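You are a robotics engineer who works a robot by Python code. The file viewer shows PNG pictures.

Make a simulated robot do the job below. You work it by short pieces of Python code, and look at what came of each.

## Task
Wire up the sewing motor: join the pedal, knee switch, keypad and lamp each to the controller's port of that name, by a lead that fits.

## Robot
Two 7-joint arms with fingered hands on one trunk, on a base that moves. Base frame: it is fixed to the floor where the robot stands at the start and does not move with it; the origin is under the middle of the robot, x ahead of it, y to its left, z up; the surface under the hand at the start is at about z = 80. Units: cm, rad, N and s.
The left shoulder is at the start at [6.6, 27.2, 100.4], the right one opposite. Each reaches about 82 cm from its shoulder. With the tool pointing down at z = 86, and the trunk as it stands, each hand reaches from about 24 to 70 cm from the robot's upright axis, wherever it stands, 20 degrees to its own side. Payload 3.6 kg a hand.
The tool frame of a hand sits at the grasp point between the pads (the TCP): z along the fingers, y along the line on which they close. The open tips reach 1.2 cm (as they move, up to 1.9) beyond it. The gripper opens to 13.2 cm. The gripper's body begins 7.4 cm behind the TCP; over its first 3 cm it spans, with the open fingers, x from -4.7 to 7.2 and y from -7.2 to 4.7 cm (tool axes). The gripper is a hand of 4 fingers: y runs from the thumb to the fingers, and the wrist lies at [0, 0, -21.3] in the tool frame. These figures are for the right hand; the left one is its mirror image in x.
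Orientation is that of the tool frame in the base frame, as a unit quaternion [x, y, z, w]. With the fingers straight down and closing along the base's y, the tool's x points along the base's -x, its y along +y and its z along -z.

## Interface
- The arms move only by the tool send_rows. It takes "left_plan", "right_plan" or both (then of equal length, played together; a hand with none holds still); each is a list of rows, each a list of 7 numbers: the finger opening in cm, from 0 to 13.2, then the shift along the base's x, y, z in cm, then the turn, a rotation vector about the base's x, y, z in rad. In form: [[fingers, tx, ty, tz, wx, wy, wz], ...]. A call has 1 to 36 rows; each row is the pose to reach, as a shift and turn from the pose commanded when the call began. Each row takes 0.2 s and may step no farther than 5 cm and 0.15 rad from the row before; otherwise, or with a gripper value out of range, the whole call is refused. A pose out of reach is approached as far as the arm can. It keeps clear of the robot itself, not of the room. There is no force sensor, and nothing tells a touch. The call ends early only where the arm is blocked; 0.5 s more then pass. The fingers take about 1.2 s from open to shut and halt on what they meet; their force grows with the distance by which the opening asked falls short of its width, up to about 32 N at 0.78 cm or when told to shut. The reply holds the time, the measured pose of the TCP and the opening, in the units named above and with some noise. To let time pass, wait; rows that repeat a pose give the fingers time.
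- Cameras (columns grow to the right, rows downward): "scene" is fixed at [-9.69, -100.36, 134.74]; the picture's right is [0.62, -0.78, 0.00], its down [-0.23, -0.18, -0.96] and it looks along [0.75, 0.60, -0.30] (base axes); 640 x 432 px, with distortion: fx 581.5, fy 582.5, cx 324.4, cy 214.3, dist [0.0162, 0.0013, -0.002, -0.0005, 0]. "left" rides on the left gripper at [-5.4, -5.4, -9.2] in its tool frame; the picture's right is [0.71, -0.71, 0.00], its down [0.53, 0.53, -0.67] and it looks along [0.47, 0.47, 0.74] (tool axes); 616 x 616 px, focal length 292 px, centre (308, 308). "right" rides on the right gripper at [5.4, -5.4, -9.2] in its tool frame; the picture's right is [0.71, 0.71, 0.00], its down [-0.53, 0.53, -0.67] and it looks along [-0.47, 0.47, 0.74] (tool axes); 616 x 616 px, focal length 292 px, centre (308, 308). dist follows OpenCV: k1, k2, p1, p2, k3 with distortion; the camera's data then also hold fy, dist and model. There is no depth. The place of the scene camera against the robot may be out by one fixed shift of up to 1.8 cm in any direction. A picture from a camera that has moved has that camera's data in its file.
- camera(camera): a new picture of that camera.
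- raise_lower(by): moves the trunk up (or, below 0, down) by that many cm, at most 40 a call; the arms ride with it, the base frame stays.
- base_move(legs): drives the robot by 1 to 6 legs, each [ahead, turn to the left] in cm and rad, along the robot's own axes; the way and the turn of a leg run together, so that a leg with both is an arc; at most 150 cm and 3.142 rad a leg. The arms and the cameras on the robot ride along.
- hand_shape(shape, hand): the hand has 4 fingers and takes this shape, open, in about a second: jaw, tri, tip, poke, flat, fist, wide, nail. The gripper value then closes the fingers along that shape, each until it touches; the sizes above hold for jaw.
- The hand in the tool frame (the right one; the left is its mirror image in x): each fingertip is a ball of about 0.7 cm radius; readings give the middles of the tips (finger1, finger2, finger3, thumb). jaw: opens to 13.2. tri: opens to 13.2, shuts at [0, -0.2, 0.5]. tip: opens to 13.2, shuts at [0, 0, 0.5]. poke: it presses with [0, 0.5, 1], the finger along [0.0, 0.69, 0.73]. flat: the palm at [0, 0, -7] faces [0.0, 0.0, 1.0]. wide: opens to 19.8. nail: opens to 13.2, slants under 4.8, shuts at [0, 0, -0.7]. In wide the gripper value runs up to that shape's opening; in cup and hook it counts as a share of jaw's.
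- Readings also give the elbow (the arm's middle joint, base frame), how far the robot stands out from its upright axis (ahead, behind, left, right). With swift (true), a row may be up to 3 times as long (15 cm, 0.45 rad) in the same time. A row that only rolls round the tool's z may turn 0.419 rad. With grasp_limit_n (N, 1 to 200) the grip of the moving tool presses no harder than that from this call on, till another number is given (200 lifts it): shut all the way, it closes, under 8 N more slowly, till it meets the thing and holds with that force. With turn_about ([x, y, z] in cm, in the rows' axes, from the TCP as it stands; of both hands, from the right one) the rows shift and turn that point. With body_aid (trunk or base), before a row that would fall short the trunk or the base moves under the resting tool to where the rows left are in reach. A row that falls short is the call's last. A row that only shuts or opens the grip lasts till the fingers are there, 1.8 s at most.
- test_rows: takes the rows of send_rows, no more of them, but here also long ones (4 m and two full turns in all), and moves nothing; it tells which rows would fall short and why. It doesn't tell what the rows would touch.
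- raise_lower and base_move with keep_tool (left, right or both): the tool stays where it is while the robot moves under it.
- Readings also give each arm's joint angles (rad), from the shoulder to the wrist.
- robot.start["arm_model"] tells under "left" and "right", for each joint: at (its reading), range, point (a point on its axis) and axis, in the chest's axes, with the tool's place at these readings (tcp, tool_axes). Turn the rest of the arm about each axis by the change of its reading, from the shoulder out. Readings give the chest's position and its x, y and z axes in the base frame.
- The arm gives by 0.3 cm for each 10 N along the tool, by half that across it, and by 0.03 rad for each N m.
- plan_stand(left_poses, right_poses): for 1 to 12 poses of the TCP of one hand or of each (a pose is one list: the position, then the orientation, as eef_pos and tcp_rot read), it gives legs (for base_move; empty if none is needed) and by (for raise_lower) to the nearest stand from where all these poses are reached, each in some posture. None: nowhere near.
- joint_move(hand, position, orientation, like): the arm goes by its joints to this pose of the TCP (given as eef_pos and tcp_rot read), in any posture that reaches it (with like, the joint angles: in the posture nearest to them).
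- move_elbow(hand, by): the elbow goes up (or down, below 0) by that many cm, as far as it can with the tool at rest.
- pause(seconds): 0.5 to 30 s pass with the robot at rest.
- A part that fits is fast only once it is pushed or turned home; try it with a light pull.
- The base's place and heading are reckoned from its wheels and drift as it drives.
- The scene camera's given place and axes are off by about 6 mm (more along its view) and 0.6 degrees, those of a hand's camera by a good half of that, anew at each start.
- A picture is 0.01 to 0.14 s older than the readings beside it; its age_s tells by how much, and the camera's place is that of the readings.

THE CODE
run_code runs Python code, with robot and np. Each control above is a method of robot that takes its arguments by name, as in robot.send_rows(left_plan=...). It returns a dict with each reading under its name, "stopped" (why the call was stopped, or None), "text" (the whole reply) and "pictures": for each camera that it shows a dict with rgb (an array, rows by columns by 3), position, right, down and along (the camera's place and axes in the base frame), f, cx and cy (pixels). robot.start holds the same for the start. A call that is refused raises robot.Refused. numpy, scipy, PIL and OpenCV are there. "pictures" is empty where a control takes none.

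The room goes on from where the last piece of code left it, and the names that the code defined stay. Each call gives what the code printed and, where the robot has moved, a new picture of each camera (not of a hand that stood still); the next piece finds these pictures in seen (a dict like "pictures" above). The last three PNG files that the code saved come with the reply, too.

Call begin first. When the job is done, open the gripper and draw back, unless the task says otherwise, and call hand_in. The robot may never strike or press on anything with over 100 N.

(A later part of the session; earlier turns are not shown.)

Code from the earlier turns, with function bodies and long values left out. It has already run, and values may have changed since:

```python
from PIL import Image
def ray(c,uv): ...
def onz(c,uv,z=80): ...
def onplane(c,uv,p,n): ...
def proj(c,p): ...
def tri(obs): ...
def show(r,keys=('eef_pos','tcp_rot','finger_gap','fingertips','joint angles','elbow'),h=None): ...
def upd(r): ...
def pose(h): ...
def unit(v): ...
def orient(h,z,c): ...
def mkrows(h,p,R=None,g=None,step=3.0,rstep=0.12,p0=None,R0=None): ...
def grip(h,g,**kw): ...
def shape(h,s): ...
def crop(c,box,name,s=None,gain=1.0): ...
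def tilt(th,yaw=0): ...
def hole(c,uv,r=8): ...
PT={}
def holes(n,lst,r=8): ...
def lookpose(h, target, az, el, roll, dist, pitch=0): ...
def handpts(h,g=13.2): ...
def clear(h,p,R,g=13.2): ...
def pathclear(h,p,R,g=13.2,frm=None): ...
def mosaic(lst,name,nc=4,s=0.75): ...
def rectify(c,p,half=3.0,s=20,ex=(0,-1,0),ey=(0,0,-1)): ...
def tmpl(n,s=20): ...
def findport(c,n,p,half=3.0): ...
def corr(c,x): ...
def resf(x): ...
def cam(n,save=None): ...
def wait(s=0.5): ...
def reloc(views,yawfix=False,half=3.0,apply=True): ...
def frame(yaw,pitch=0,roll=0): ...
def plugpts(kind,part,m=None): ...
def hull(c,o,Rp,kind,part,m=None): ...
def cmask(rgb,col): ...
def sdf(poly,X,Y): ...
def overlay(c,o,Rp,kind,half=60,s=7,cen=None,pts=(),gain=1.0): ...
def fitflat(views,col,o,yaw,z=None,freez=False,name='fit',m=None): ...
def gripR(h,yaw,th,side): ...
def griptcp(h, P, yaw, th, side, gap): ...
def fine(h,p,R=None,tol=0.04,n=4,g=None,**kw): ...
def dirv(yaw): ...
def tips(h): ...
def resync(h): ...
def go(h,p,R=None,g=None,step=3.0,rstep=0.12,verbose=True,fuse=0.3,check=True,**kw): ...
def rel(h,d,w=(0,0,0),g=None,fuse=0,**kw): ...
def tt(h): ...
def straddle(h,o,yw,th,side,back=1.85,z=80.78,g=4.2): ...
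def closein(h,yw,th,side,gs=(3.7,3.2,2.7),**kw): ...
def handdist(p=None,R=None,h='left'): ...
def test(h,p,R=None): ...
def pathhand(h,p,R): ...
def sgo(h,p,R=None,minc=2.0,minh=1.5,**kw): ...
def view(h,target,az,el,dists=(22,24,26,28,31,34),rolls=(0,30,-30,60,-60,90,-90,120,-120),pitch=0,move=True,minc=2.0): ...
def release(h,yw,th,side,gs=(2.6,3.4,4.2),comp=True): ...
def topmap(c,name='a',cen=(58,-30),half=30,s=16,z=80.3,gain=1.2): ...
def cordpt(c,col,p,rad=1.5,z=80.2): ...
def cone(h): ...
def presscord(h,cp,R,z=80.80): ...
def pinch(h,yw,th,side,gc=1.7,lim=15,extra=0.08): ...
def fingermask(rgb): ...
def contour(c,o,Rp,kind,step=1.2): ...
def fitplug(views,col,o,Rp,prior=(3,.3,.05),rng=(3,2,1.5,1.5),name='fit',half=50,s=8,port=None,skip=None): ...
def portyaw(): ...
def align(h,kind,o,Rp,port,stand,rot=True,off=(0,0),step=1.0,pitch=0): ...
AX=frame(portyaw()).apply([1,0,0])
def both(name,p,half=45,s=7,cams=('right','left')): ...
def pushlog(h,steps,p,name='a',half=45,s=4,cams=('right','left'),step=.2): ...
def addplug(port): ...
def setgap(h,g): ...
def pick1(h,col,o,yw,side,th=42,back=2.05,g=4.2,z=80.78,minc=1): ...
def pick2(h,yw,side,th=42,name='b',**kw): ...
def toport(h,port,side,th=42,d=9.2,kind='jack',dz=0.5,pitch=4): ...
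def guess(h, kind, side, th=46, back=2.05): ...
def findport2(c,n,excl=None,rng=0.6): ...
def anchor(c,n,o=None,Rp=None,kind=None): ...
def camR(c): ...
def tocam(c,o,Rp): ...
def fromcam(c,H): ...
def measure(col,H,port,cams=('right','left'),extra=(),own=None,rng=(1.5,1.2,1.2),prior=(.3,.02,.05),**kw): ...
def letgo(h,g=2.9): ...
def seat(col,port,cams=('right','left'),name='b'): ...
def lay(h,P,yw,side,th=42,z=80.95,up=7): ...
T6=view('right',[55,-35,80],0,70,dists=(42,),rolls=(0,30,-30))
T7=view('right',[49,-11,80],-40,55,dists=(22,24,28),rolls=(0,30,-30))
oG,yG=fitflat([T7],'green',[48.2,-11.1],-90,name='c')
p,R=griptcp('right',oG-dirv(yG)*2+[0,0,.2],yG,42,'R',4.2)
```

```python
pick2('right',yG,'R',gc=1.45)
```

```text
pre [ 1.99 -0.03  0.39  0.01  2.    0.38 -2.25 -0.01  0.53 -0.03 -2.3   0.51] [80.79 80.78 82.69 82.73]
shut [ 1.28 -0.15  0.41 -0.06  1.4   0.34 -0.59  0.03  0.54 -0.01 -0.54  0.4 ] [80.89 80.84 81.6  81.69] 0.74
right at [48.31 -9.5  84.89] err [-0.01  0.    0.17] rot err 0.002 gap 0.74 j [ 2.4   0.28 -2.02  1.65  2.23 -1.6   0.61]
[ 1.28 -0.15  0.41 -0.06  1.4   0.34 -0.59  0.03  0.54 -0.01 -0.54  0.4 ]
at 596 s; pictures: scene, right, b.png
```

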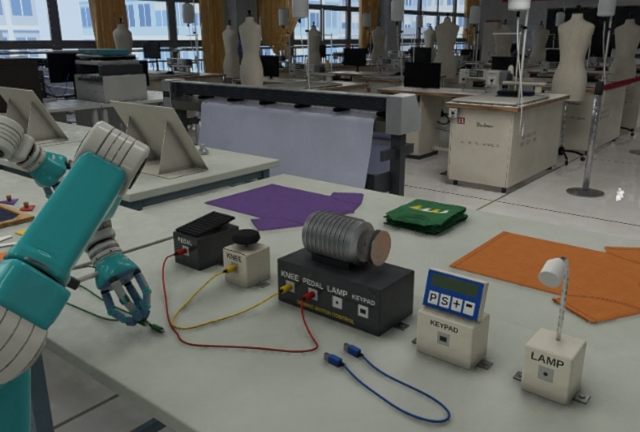

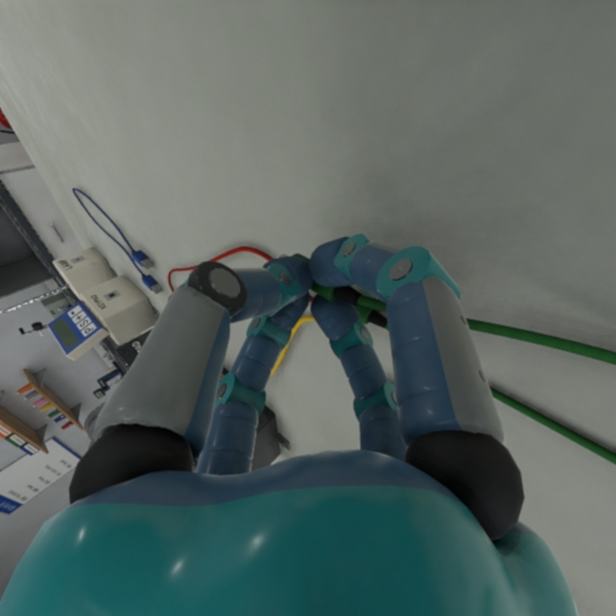

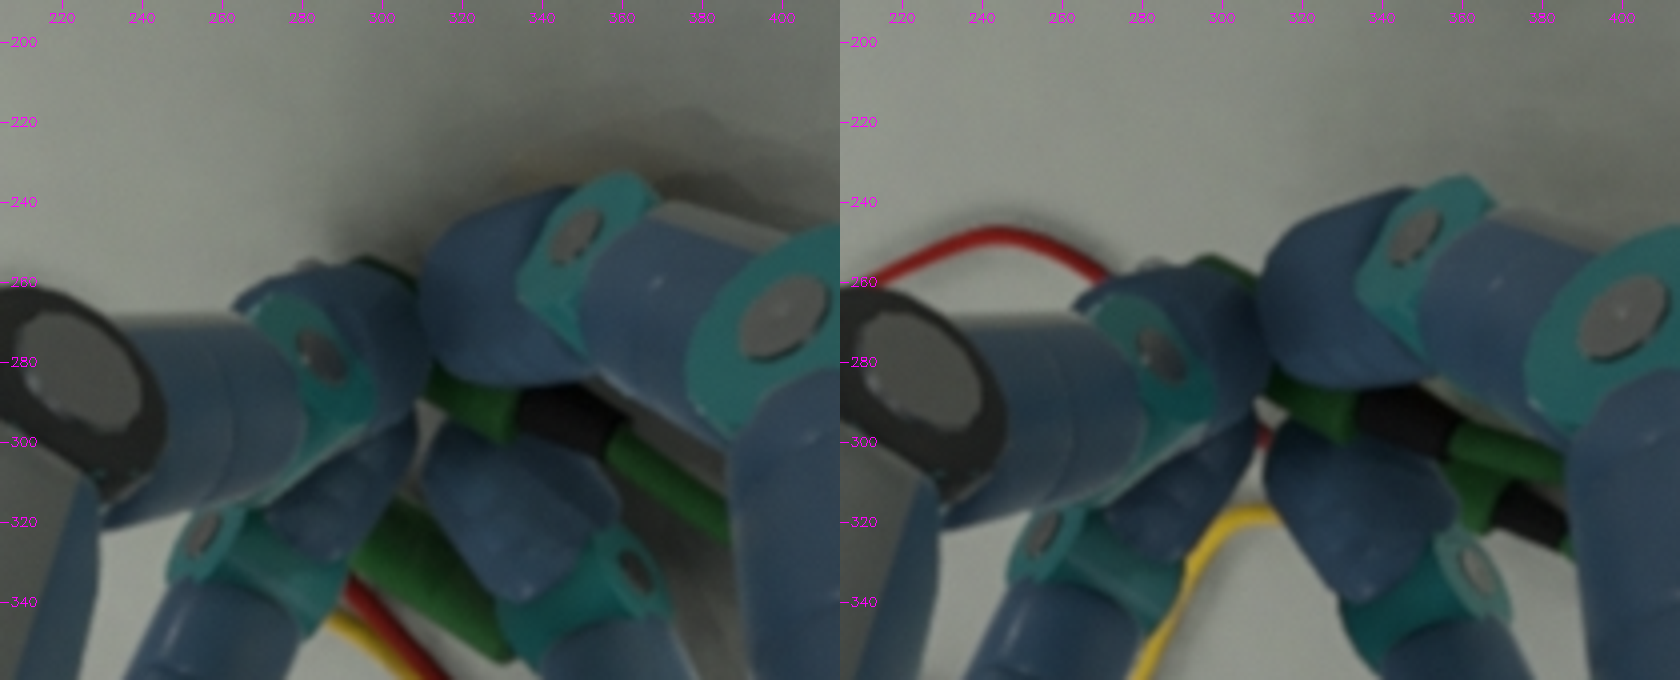

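```python
p,R=griptcp('right',[46,-30,84],-85,42,'R',1.4);sgo('right',p,R,minc=1,step=2,rstep=.08)
p,R=griptcp('right',[45,-55,84],-75,42,'R',1.4);sgo('right',p,R,minc=1,step=2,rstep=.08)
c=cam('scene');crop(c,(0,250,400,432),'a',4)
lay('right',[47,-66],-50,'R',z=80.9)
setgap('right',13.2)
T6=view('right',[50,-25,80],0,70,dists=(42,),rolls=(0,30,-30))
topmap(T6,'b',cen=(56,-25),half=34,s=14);
```

```text
right at [ 46.11 -30.23  85.  ] err [ 0.08  0.14 -0.01] rot err 0.002 gap 0.83 j [ 2.44  0.89 -2.23  2.28  1.82 -1.49  0.6 ]
right at [ 45.1  -55.44  85.15] err [ 0.   -0.08  0.14] rot err 0.004 gap 0.71 j [ 2.22  1.97 -2.2   2.36  1.03 -1.68 -0.29]
right at [ 47.09 -66.21  84.82] err [-0.18  0.12 -0.14] rot err 0.002 gap 0.75 j [ 2.15  2.29 -2.12  2.09  0.96 -1.17 -1.13]
right at [ 47.13 -66.33  81.98] err [-0.14 -0.    0.02] rot err 0.003 gap 0.72 j [ 2.12  2.26 -2.21  2.09  0.89 -1.08 -1.04]
[81.14 81.03 81.94 81.89]
[ 2.8  -0.05  0.46 -0.07  2.81  0.58 -2.67  0.1   0.61 -0.08 -2.82  0.52]
right at [ 47.63 -66.95  89.49] err [-0.05 -0.14 -0.04] rot err 0.003 gap 4.09 j [ 2.15  2.27 -1.97  2.04  1.08 -1.26 -1.24]
view 42 0 [ 39.32 -25.   108.09]
at 616 s; pictures: scene, right, a.png, b.png
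```

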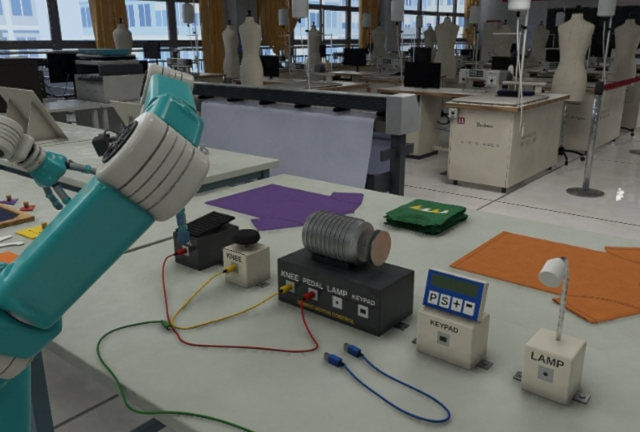

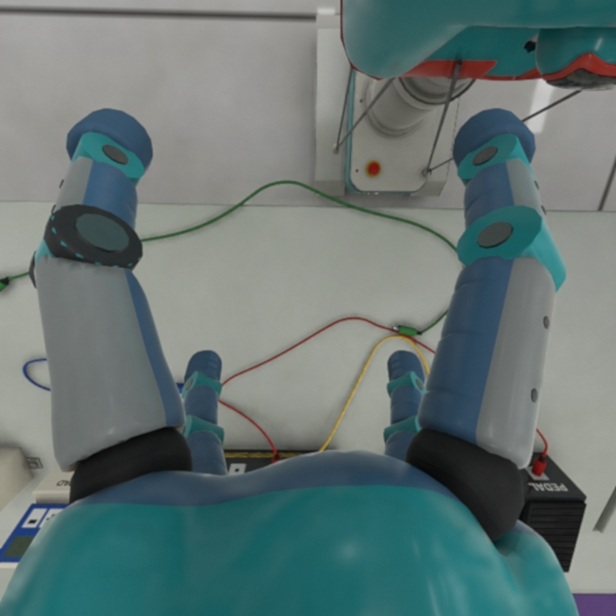

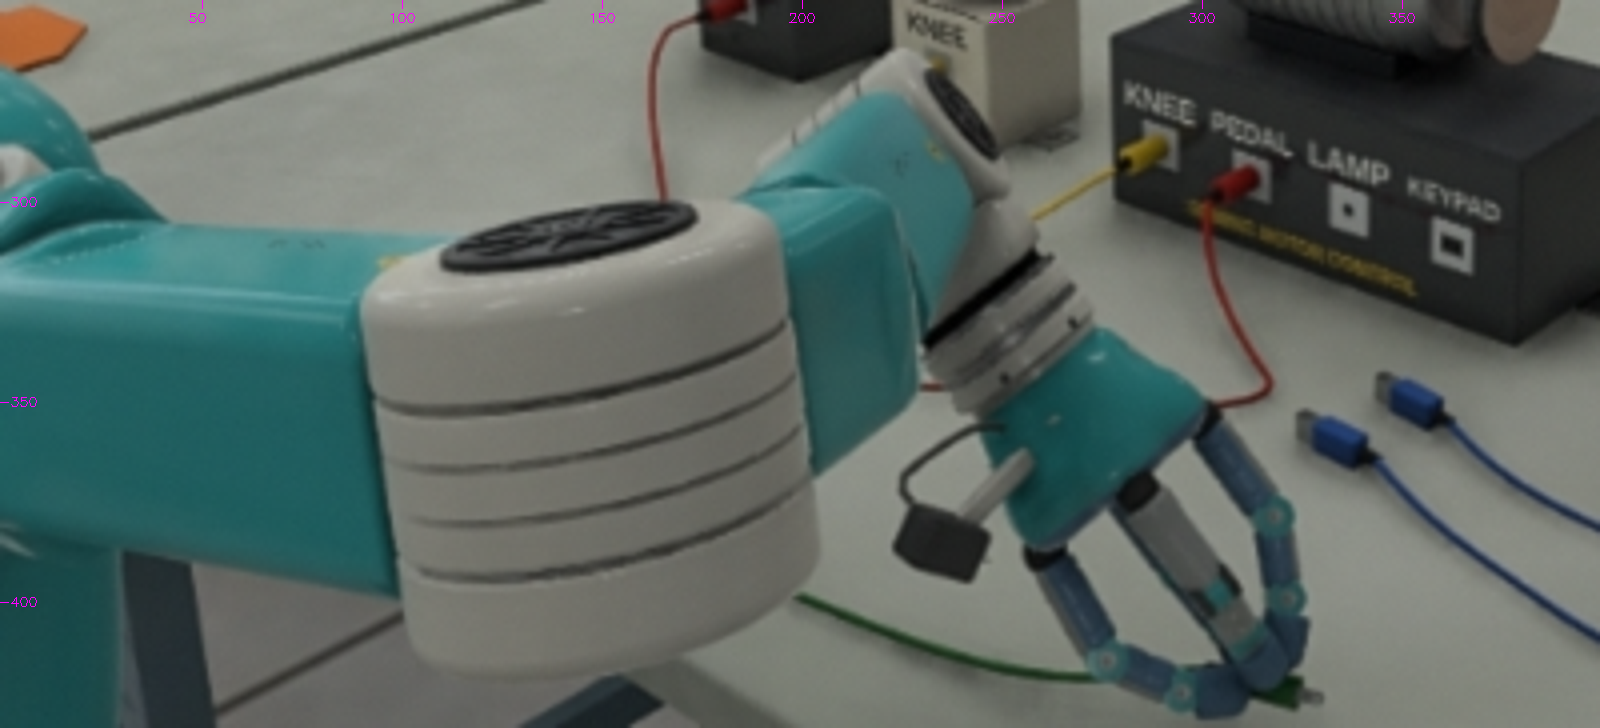

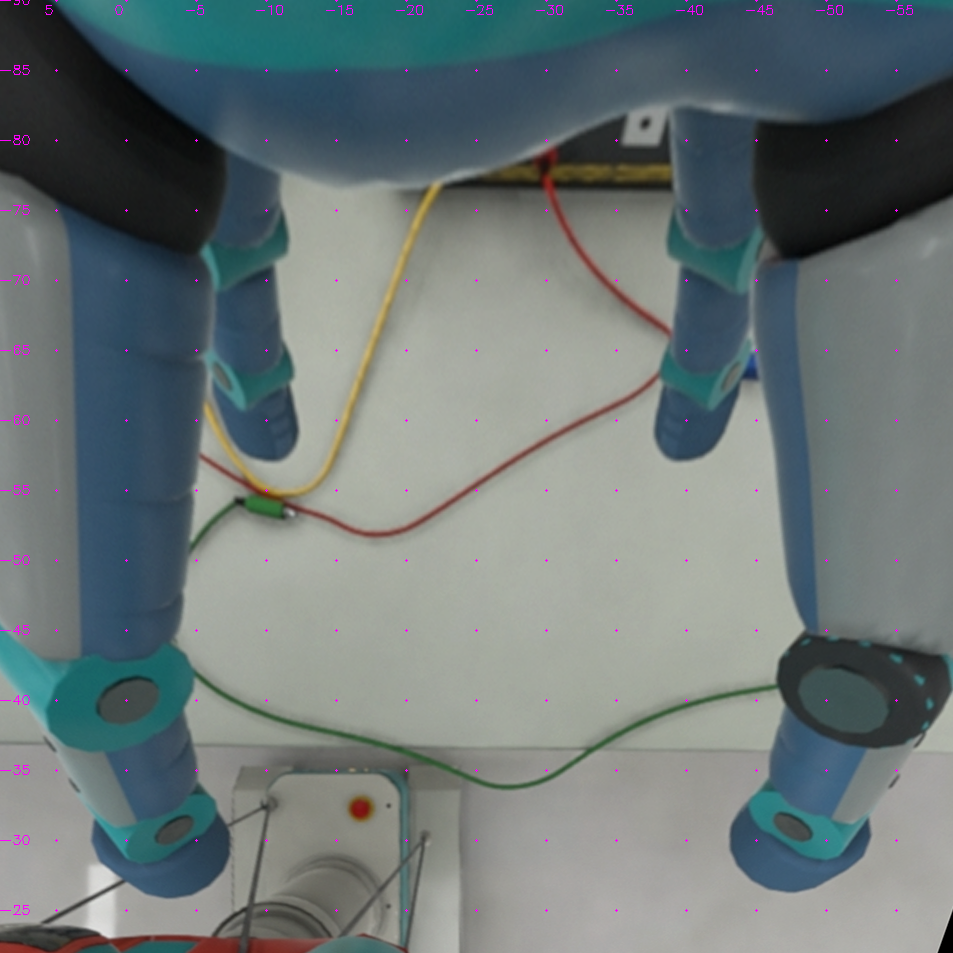

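```python
T8=view('right',[42,-36,80],0,70,dists=(26,30),rolls=(0,30,-30))
topmap(T8,'a',cen=(45,-34),half=18,s=24);
cp,cy=cordpt(T8,'green',[39,-37.5],rad=1.0);print(cp,cy)
```

```text
view 26 0 [ 36.79 -36.    93.06]
[ 38.86 -37.55  80.2 ] 112.69916821728425
at 618 s; pictures: scene, right, a.png
```

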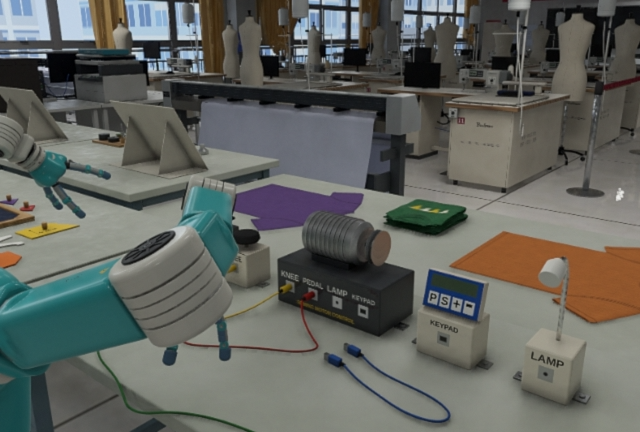

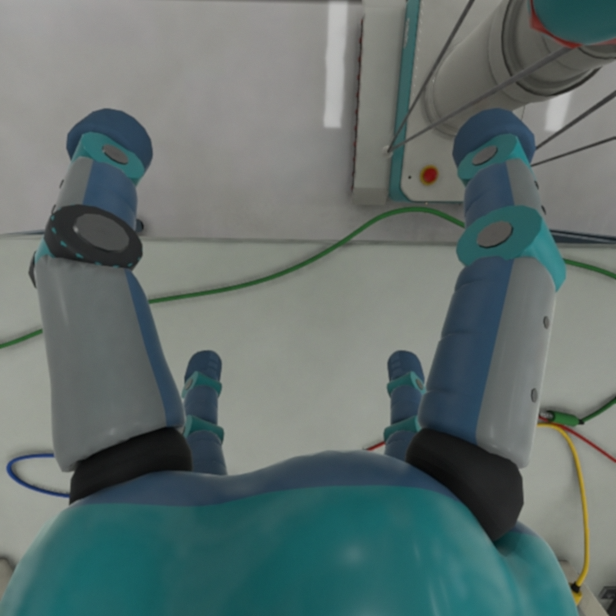

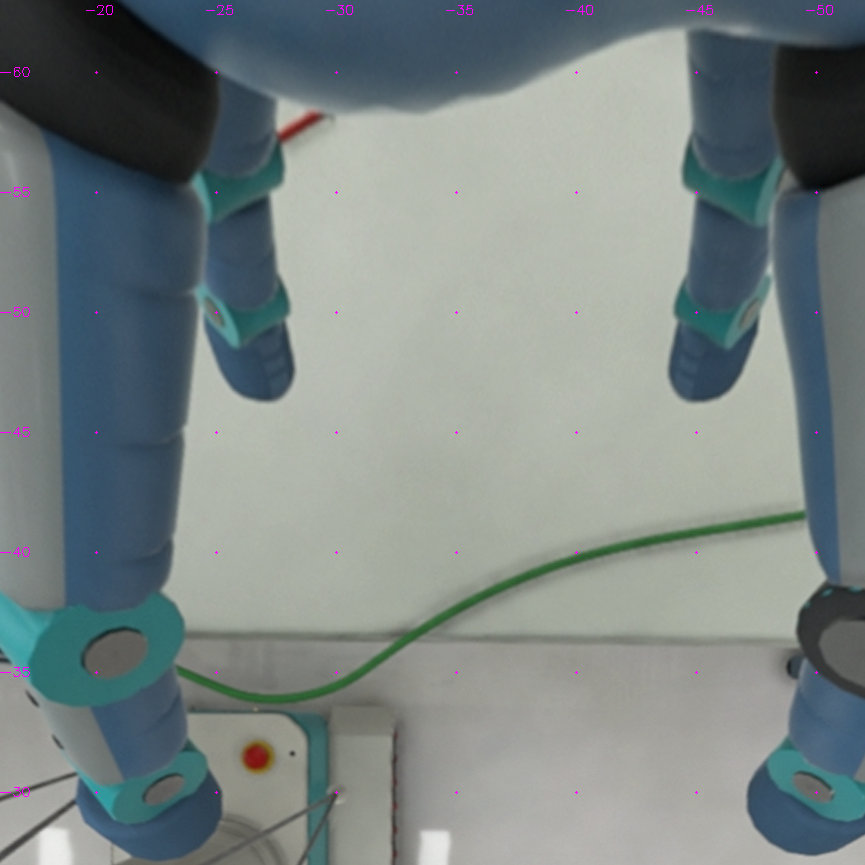

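```python
cone('right')
R=orient('right',[0,0,-1],dirv(cy%180+90))
presscord('right',cp,R)
rel('right',[8.5,-1.5,0],step=1.0)
rel('right',[0,0,1],step=.4);rel('right',[0,0,8])
setgap('right',13.2)
T8=view('right',[48,-9,80],-10,62,dists=(28,30,34),rolls=(0,30,-30))
topmap(T8,'a',cen=(48,-12),half=18,s=24);
```

```text
[ 1.05  0.01  0.5  -0.07  0.97  0.53 -1.04  0.02  0.5  -0.07 -0.96  0.46]
right at [ 38.85 -37.66  85.91] err [-0.01 -0.11 -0.09] rot err 0.003 gap 0.65 j [ 2.35  1.98 -2.01  2.46  1.88 -1.52 -0.33]
right at [ 38.82 -37.55  81.3 ] err [-0.04 -0.    0.  ] rot err 0.002 gap 0.65 j [ 2.22  1.96 -2.08  2.5   1.74 -1.37 -0.3 ]
[ 37.85 -37.14  80.8   39.25 -36.68  80.77  39.79 -37.92  80.8   38.52 -38.46  80.84]
right at [ 47.39 -39.07  81.33] err [ 0.03 -0.02  0.03] rot err 0.004 gap 0.65 j [ 2.13  1.73 -2.06  2.19  1.8  -1.28 -0.44]
right at [ 47.27 -39.12  82.29] err [-0.09 -0.07 -0.01] rot err 0.003 gap 0.65 j [ 2.15  1.74 -2.04  2.19  1.82 -1.31 -0.45]
right at [ 47.37 -39.25  90.35] err [ 0.01 -0.2   0.05] rot err 0.003 gap 0.65 j [ 2.34  1.76 -1.99  2.1   1.97 -1.53 -0.49]
view 28 0 [40.21 -7.63 93.97]
at 637 s; pictures: scene, right, a.png
```

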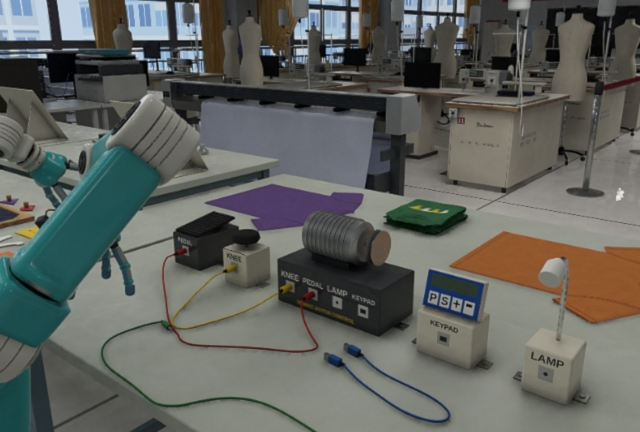

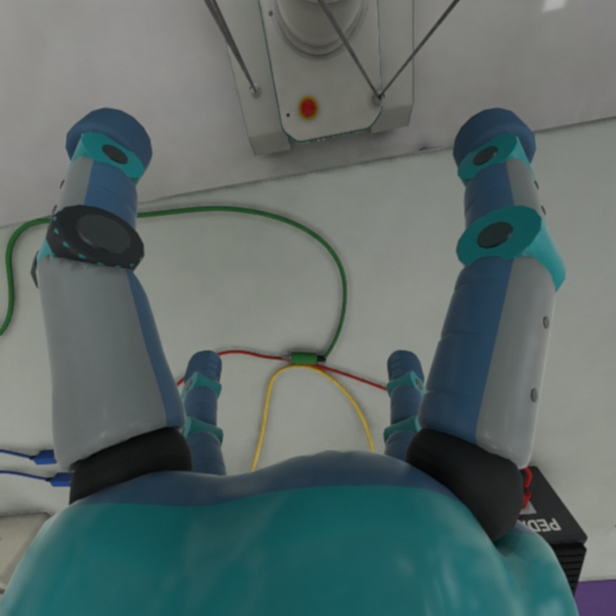

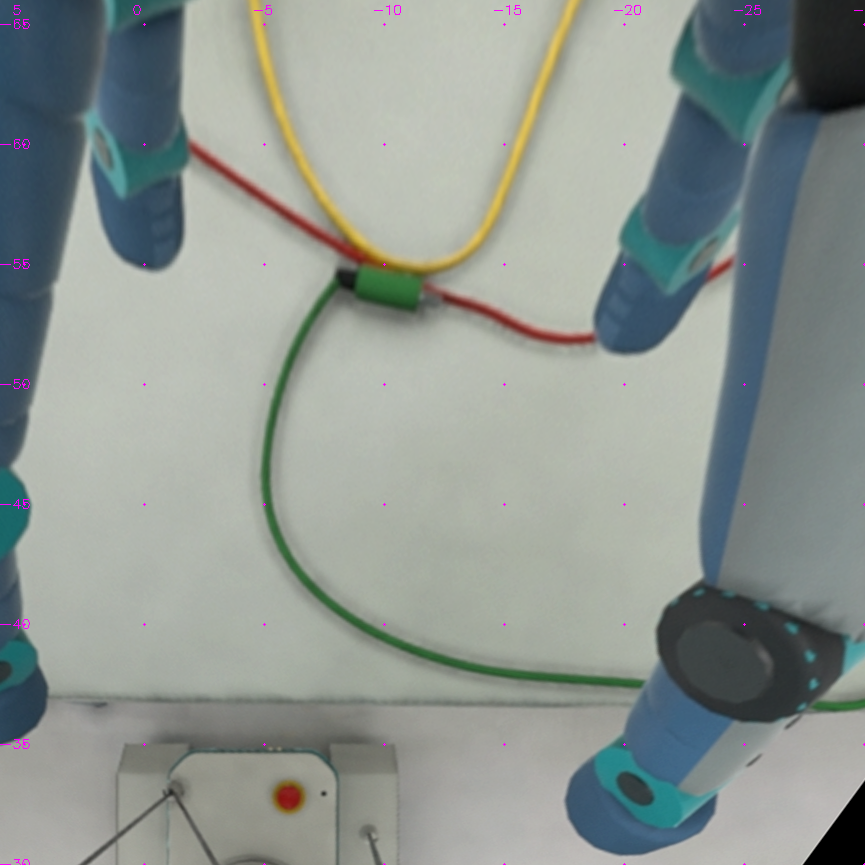

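```python
cp,cy=cordpt(T8,'green',[50.2,-5.7],rad=.9);print(cp,cy)
cone('right')
R=orient('right',[0,0,-1],dirv(cy%180 if cy%180>90 else cy%180+180))
presscord('right',cp,R)
rel('right',[-2.5,3,0],step=.8)
rel('right',[-.5,4,0],step=.8)
rel('right',[0,0,1],step=.4);rel('right',[0,0,8])
setgap('right',13.2)
T8=view('right',[48,-6,80],-10,62,dists=(28,30,34),rolls=(0,30,-30))
topmap(T8,'a',cen=(48,-8),half=18,s=24);
```

```text
[50.18 -5.76 80.2 ] 161.6804245790947
[ 0.96 -0.06  0.67 -0.1   0.94  0.45 -0.98 -0.02  0.45  0.08 -1.1   0.44]
right at [50.14 -5.77 86.39] err [-0.04 -0.01  0.39] rot err 0.004 gap 0.52 j [ 2.43  0.69 -1.98  1.87  2.28 -1.03  0.8 ]
right at [50.3  -5.86 81.4 ] err [ 0.12 -0.1   0.06] rot err 0.005 gap 0.52 j [ 2.36  0.62 -2.04  1.89  2.2  -0.92  0.85]
[49.82 -5.03 80.73 51.19 -5.53 80.95 50.72 -6.75 80.95 49.42 -6.34 80.93]
right at [47.68 -2.7  81.3 ] err [-0.    0.06 -0.04] rot err 0.005 gap 0.57 j [ 2.4   0.54 -2.    1.9   2.22 -0.89  0.94]
right at [47.25  1.3  81.15] err [ 0.07  0.06 -0.19] rot err 0.004 gap 0.66 j [ 2.4   0.43 -1.96  1.8   2.27 -0.92  0.96]
right at [47.18  1.17 82.13] err [-0.   -0.07 -0.21] rot err 0.004 gap 0.58 j [ 2.41  0.45 -1.95  1.8   2.28 -0.94  0.95]
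right at [47.24  1.13 90.33] err [ 0.06 -0.11 -0.01] rot err 0.004 gap 0.58 j [ 2.5   0.54 -1.86  1.73  2.39 -1.13  0.87]
view 28 0 [40.21 -4.63 93.97]
at 656 s; pictures: scene, right, a.png
```

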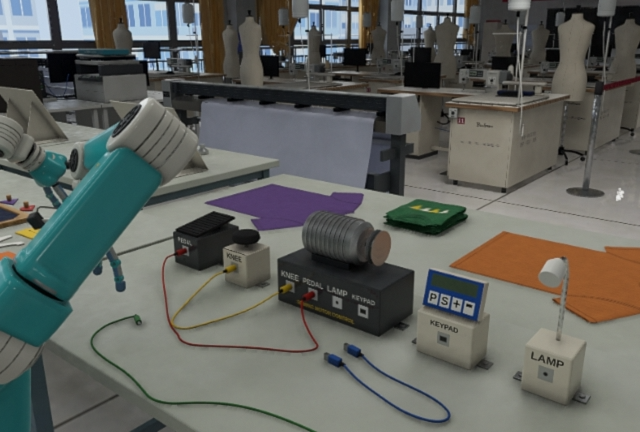

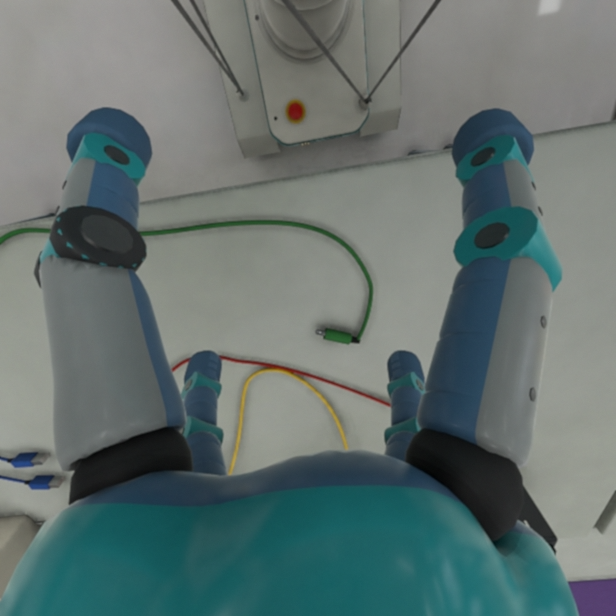

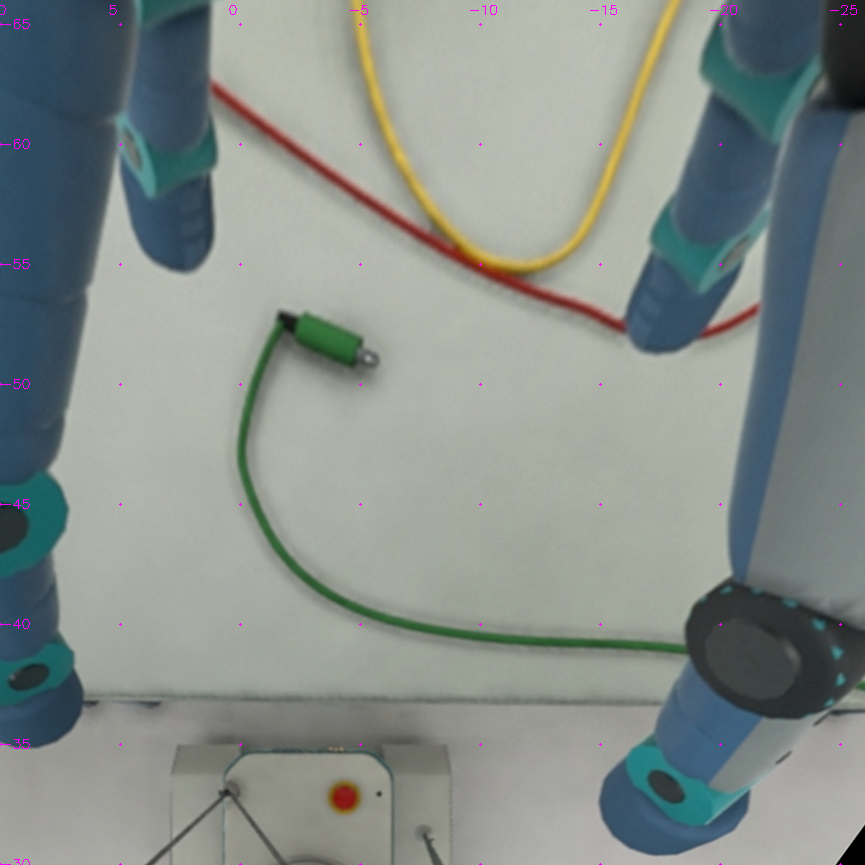

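```python
import inspect
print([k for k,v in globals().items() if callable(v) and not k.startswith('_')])
for k in ['PT','PL','BOX','CMD','AX']:
    print(k, globals().get(k))
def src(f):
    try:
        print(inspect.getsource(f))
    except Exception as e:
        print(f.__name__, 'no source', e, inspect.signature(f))
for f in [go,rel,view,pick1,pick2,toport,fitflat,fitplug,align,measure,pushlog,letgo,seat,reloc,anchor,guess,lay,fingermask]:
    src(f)
```

```text
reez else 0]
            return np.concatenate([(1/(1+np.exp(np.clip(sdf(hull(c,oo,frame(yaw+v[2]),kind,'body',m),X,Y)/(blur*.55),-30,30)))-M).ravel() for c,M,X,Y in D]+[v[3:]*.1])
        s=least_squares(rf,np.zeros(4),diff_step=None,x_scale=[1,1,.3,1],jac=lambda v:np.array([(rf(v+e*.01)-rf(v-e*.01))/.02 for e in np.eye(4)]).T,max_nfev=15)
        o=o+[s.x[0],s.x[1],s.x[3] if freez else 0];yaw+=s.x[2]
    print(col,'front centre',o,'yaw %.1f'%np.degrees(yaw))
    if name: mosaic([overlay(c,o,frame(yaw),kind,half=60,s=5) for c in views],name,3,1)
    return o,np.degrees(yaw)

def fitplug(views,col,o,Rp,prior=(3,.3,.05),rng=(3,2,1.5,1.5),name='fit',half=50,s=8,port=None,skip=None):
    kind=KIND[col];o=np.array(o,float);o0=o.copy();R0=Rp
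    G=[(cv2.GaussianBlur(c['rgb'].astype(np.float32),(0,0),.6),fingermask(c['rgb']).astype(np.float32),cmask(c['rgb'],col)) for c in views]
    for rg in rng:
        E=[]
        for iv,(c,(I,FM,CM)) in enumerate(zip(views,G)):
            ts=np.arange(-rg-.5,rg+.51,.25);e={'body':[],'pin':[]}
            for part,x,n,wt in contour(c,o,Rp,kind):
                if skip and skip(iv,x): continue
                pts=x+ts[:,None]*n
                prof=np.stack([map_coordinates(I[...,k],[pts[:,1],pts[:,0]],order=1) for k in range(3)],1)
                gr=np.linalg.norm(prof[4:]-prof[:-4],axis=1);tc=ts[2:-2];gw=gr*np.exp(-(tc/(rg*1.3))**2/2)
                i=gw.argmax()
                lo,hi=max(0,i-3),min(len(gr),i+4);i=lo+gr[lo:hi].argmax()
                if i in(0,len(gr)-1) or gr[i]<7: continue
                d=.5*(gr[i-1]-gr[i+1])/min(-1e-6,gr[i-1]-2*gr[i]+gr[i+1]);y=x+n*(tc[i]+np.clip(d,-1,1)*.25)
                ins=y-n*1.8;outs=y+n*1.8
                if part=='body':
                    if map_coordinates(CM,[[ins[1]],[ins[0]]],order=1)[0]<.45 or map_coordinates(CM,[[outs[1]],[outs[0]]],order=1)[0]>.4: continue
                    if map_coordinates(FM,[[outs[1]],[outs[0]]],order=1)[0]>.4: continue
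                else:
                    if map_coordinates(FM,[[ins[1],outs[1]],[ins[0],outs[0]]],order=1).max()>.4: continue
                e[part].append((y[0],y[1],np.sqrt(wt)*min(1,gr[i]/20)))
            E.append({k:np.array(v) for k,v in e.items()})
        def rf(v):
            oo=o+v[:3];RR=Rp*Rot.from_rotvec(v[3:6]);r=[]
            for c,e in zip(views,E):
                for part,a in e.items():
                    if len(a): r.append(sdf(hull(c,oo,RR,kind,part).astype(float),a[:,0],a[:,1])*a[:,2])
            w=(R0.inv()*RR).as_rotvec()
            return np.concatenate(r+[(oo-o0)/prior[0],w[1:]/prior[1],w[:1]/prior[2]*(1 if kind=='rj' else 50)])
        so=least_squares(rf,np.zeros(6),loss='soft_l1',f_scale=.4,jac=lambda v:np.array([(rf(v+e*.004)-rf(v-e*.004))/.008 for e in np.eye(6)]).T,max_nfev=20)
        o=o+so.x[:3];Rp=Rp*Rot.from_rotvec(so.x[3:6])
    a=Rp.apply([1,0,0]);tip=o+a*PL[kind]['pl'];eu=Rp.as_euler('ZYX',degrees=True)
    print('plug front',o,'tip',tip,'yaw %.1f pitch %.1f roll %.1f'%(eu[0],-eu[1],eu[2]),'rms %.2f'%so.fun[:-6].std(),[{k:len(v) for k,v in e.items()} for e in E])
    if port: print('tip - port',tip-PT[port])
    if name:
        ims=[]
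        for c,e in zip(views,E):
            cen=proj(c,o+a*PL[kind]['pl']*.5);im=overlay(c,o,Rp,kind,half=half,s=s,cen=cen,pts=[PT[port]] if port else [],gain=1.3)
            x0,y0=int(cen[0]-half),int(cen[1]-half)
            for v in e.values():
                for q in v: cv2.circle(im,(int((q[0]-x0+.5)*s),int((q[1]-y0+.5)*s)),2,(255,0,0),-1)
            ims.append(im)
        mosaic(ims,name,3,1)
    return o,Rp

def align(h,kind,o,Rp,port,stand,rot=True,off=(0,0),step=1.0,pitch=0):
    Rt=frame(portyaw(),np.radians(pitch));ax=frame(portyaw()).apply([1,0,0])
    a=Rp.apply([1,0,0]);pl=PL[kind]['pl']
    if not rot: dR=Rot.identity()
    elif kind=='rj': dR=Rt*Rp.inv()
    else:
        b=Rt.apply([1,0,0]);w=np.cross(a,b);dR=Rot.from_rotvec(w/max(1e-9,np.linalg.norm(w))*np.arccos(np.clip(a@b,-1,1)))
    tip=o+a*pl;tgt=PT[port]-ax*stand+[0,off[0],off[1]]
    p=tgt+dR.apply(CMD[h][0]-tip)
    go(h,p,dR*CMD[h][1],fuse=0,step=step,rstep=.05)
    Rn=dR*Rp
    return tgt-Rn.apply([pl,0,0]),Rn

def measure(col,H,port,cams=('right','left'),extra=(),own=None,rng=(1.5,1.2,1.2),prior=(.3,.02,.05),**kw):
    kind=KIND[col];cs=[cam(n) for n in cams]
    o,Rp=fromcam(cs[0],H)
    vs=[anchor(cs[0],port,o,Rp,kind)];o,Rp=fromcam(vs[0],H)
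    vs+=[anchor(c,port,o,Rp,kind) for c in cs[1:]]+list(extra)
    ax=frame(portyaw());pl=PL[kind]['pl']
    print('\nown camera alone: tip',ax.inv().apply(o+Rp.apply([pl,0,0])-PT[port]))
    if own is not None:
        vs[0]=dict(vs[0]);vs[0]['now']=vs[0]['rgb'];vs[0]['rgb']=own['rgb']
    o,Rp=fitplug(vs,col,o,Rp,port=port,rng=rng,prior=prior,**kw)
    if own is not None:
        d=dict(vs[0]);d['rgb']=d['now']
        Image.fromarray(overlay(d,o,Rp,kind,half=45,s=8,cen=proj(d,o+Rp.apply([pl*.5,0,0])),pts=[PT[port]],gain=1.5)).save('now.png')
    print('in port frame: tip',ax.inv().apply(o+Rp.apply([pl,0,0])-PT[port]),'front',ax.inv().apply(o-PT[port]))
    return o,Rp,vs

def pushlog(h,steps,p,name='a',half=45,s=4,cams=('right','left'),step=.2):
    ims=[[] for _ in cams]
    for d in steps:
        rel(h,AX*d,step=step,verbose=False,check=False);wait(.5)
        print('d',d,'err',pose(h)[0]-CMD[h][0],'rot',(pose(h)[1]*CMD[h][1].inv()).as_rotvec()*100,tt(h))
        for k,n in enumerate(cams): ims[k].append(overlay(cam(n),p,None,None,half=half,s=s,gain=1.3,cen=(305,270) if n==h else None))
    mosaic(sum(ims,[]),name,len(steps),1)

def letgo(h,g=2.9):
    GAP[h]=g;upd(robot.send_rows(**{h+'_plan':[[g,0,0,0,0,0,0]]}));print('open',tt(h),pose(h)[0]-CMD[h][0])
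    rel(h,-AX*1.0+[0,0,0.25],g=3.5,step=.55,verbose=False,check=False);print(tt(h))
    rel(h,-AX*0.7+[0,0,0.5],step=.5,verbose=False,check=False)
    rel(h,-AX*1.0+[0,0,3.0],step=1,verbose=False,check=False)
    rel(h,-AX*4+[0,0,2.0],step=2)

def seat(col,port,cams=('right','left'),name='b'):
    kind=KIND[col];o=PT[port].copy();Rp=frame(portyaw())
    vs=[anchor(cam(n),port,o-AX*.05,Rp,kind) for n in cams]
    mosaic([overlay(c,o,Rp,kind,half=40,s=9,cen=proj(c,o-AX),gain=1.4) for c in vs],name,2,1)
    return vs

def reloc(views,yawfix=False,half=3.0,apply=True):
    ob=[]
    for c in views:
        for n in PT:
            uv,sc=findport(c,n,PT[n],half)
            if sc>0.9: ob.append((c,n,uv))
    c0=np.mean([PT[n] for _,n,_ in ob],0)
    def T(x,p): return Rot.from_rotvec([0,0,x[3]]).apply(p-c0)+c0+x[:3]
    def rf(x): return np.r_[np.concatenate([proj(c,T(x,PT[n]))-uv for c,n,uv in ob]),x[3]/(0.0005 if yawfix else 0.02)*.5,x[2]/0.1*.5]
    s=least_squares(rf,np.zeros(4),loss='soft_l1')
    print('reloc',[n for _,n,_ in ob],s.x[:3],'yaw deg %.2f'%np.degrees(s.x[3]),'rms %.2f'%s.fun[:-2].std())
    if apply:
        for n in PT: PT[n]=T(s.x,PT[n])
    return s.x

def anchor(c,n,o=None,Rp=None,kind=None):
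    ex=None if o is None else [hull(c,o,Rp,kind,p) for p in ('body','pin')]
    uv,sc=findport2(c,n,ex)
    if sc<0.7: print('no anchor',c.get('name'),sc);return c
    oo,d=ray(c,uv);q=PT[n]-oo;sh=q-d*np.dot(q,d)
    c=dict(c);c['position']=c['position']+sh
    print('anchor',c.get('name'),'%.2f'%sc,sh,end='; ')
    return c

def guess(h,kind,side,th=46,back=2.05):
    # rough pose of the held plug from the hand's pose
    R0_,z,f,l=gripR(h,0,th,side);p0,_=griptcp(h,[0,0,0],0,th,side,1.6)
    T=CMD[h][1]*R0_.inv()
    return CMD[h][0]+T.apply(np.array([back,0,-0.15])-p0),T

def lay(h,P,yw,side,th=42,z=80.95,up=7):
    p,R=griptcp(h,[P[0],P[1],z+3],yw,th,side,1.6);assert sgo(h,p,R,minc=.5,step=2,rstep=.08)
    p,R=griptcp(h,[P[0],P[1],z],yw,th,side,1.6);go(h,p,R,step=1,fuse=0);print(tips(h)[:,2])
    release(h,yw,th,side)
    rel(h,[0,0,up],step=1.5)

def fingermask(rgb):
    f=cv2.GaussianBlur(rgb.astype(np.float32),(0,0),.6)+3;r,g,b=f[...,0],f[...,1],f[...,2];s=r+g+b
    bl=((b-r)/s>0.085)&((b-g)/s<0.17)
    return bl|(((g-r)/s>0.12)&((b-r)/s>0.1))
at 656 s; pictures: none, as the robot has not moved
```

```python
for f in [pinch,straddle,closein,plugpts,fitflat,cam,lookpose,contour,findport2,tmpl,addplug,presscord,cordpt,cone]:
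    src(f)
c=robot.camera(camera='scene')['pictures']['scene']
Image.fromarray(c['rgb']).resize((1280,864)).save('a.png')
```

```text
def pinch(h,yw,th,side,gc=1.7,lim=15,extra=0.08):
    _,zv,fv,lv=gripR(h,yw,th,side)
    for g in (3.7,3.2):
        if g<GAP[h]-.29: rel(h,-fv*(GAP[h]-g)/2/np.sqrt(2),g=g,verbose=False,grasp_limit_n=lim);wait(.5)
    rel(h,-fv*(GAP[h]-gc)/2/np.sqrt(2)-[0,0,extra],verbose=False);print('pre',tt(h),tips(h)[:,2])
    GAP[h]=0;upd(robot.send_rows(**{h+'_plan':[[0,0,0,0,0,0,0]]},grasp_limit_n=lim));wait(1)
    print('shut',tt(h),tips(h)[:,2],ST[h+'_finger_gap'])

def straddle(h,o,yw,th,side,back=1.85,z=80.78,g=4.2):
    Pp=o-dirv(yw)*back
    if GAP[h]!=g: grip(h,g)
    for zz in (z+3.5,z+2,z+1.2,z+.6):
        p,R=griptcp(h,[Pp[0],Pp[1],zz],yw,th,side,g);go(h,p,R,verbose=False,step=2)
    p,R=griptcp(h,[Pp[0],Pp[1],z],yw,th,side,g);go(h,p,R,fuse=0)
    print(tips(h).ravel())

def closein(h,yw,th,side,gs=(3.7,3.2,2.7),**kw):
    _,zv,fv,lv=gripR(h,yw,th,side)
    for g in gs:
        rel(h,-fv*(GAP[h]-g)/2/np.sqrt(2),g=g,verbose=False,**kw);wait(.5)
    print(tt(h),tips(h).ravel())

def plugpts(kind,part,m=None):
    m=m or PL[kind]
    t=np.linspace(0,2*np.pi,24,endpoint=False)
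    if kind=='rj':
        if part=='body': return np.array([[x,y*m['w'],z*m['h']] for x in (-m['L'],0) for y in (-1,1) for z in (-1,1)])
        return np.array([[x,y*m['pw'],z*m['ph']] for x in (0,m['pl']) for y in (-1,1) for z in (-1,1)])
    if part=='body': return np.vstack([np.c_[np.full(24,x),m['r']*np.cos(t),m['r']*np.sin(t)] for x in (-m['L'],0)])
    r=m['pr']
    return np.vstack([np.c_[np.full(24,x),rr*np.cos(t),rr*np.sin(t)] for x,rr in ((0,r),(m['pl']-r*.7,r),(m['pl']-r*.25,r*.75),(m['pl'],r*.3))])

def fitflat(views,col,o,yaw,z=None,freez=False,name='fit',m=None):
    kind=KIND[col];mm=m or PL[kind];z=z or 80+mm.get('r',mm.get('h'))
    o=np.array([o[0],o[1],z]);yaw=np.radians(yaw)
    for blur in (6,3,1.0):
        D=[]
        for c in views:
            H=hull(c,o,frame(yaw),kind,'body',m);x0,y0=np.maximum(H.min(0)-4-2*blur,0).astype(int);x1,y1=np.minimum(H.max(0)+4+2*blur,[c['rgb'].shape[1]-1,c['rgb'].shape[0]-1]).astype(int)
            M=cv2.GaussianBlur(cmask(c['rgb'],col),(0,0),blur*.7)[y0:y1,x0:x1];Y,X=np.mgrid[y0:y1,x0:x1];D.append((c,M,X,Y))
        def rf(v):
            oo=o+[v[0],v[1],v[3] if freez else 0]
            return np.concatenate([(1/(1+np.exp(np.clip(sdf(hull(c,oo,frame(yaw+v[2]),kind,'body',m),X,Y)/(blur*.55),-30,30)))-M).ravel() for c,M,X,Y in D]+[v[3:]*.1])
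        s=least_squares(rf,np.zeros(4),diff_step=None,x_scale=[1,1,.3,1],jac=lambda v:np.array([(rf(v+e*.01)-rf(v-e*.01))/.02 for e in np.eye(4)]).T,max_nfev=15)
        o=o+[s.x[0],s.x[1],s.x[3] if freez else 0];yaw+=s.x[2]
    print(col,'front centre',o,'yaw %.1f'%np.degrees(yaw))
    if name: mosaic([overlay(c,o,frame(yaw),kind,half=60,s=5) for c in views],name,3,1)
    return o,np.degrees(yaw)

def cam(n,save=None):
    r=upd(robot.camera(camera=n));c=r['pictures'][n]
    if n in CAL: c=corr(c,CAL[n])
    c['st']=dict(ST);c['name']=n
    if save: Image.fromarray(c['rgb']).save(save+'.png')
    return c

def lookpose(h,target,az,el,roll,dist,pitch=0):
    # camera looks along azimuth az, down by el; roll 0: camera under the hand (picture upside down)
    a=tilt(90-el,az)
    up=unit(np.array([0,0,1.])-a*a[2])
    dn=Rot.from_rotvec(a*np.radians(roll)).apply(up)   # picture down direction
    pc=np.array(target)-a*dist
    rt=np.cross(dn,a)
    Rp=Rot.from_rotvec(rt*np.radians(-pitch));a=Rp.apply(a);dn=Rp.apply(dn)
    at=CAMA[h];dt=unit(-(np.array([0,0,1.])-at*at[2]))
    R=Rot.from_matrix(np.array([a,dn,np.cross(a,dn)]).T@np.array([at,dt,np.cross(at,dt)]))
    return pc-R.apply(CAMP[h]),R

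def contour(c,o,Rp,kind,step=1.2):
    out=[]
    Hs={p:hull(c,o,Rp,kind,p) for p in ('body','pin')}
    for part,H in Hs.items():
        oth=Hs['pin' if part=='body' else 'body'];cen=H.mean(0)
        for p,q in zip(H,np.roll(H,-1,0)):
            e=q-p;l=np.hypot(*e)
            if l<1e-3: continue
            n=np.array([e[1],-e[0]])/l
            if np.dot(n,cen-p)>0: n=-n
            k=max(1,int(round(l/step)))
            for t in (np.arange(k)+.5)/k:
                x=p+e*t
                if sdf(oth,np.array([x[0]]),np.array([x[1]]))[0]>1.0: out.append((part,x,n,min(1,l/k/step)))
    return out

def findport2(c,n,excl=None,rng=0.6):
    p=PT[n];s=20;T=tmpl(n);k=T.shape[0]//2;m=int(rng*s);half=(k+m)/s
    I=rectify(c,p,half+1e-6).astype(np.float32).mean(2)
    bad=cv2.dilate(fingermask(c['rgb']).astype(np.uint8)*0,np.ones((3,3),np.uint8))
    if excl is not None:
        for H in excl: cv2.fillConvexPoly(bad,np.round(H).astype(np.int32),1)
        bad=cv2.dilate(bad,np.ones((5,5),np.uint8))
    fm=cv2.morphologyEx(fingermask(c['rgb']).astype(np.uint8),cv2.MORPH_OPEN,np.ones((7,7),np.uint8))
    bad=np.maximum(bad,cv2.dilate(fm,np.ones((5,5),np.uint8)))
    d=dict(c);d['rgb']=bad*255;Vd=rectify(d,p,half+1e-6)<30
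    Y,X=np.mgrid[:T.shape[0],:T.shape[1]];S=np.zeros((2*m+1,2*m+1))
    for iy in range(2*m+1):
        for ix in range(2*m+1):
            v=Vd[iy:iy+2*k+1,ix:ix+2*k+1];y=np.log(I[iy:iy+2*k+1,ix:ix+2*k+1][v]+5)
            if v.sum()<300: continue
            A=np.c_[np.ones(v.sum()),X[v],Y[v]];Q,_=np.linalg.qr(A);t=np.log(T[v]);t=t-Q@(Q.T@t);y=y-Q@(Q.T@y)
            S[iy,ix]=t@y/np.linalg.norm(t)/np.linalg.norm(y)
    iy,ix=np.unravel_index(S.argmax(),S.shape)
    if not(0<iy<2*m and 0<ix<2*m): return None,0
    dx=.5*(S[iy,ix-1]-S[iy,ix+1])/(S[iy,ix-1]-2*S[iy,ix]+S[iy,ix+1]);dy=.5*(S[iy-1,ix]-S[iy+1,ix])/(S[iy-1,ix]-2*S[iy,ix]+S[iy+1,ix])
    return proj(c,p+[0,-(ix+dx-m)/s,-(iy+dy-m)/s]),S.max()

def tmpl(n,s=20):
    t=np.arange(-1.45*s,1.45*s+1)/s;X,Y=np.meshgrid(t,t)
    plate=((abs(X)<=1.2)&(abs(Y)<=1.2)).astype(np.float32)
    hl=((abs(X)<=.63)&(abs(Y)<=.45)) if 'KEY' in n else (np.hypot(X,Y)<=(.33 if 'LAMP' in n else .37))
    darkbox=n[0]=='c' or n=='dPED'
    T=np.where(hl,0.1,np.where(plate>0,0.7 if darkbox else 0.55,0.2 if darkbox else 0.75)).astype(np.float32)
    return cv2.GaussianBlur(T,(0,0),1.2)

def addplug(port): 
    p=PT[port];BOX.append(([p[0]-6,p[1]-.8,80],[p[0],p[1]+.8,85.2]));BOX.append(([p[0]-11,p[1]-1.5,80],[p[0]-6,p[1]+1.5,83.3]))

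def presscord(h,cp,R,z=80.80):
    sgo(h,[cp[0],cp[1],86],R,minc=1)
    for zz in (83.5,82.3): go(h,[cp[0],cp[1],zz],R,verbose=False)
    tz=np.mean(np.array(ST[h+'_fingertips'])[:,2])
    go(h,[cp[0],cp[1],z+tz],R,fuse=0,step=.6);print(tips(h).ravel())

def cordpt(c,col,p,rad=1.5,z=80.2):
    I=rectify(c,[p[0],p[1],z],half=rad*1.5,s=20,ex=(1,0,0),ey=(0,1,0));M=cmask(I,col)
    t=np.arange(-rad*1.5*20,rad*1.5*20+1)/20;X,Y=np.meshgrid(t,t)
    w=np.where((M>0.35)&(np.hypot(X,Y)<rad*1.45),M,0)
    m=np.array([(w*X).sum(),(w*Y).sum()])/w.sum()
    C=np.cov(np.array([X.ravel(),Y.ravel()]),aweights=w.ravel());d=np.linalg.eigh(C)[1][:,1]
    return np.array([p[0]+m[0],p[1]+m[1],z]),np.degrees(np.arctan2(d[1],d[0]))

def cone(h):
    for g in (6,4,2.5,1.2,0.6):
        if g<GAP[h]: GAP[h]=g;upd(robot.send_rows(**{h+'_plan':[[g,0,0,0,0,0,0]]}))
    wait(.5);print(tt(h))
at 656 s; pictures: a.png
```

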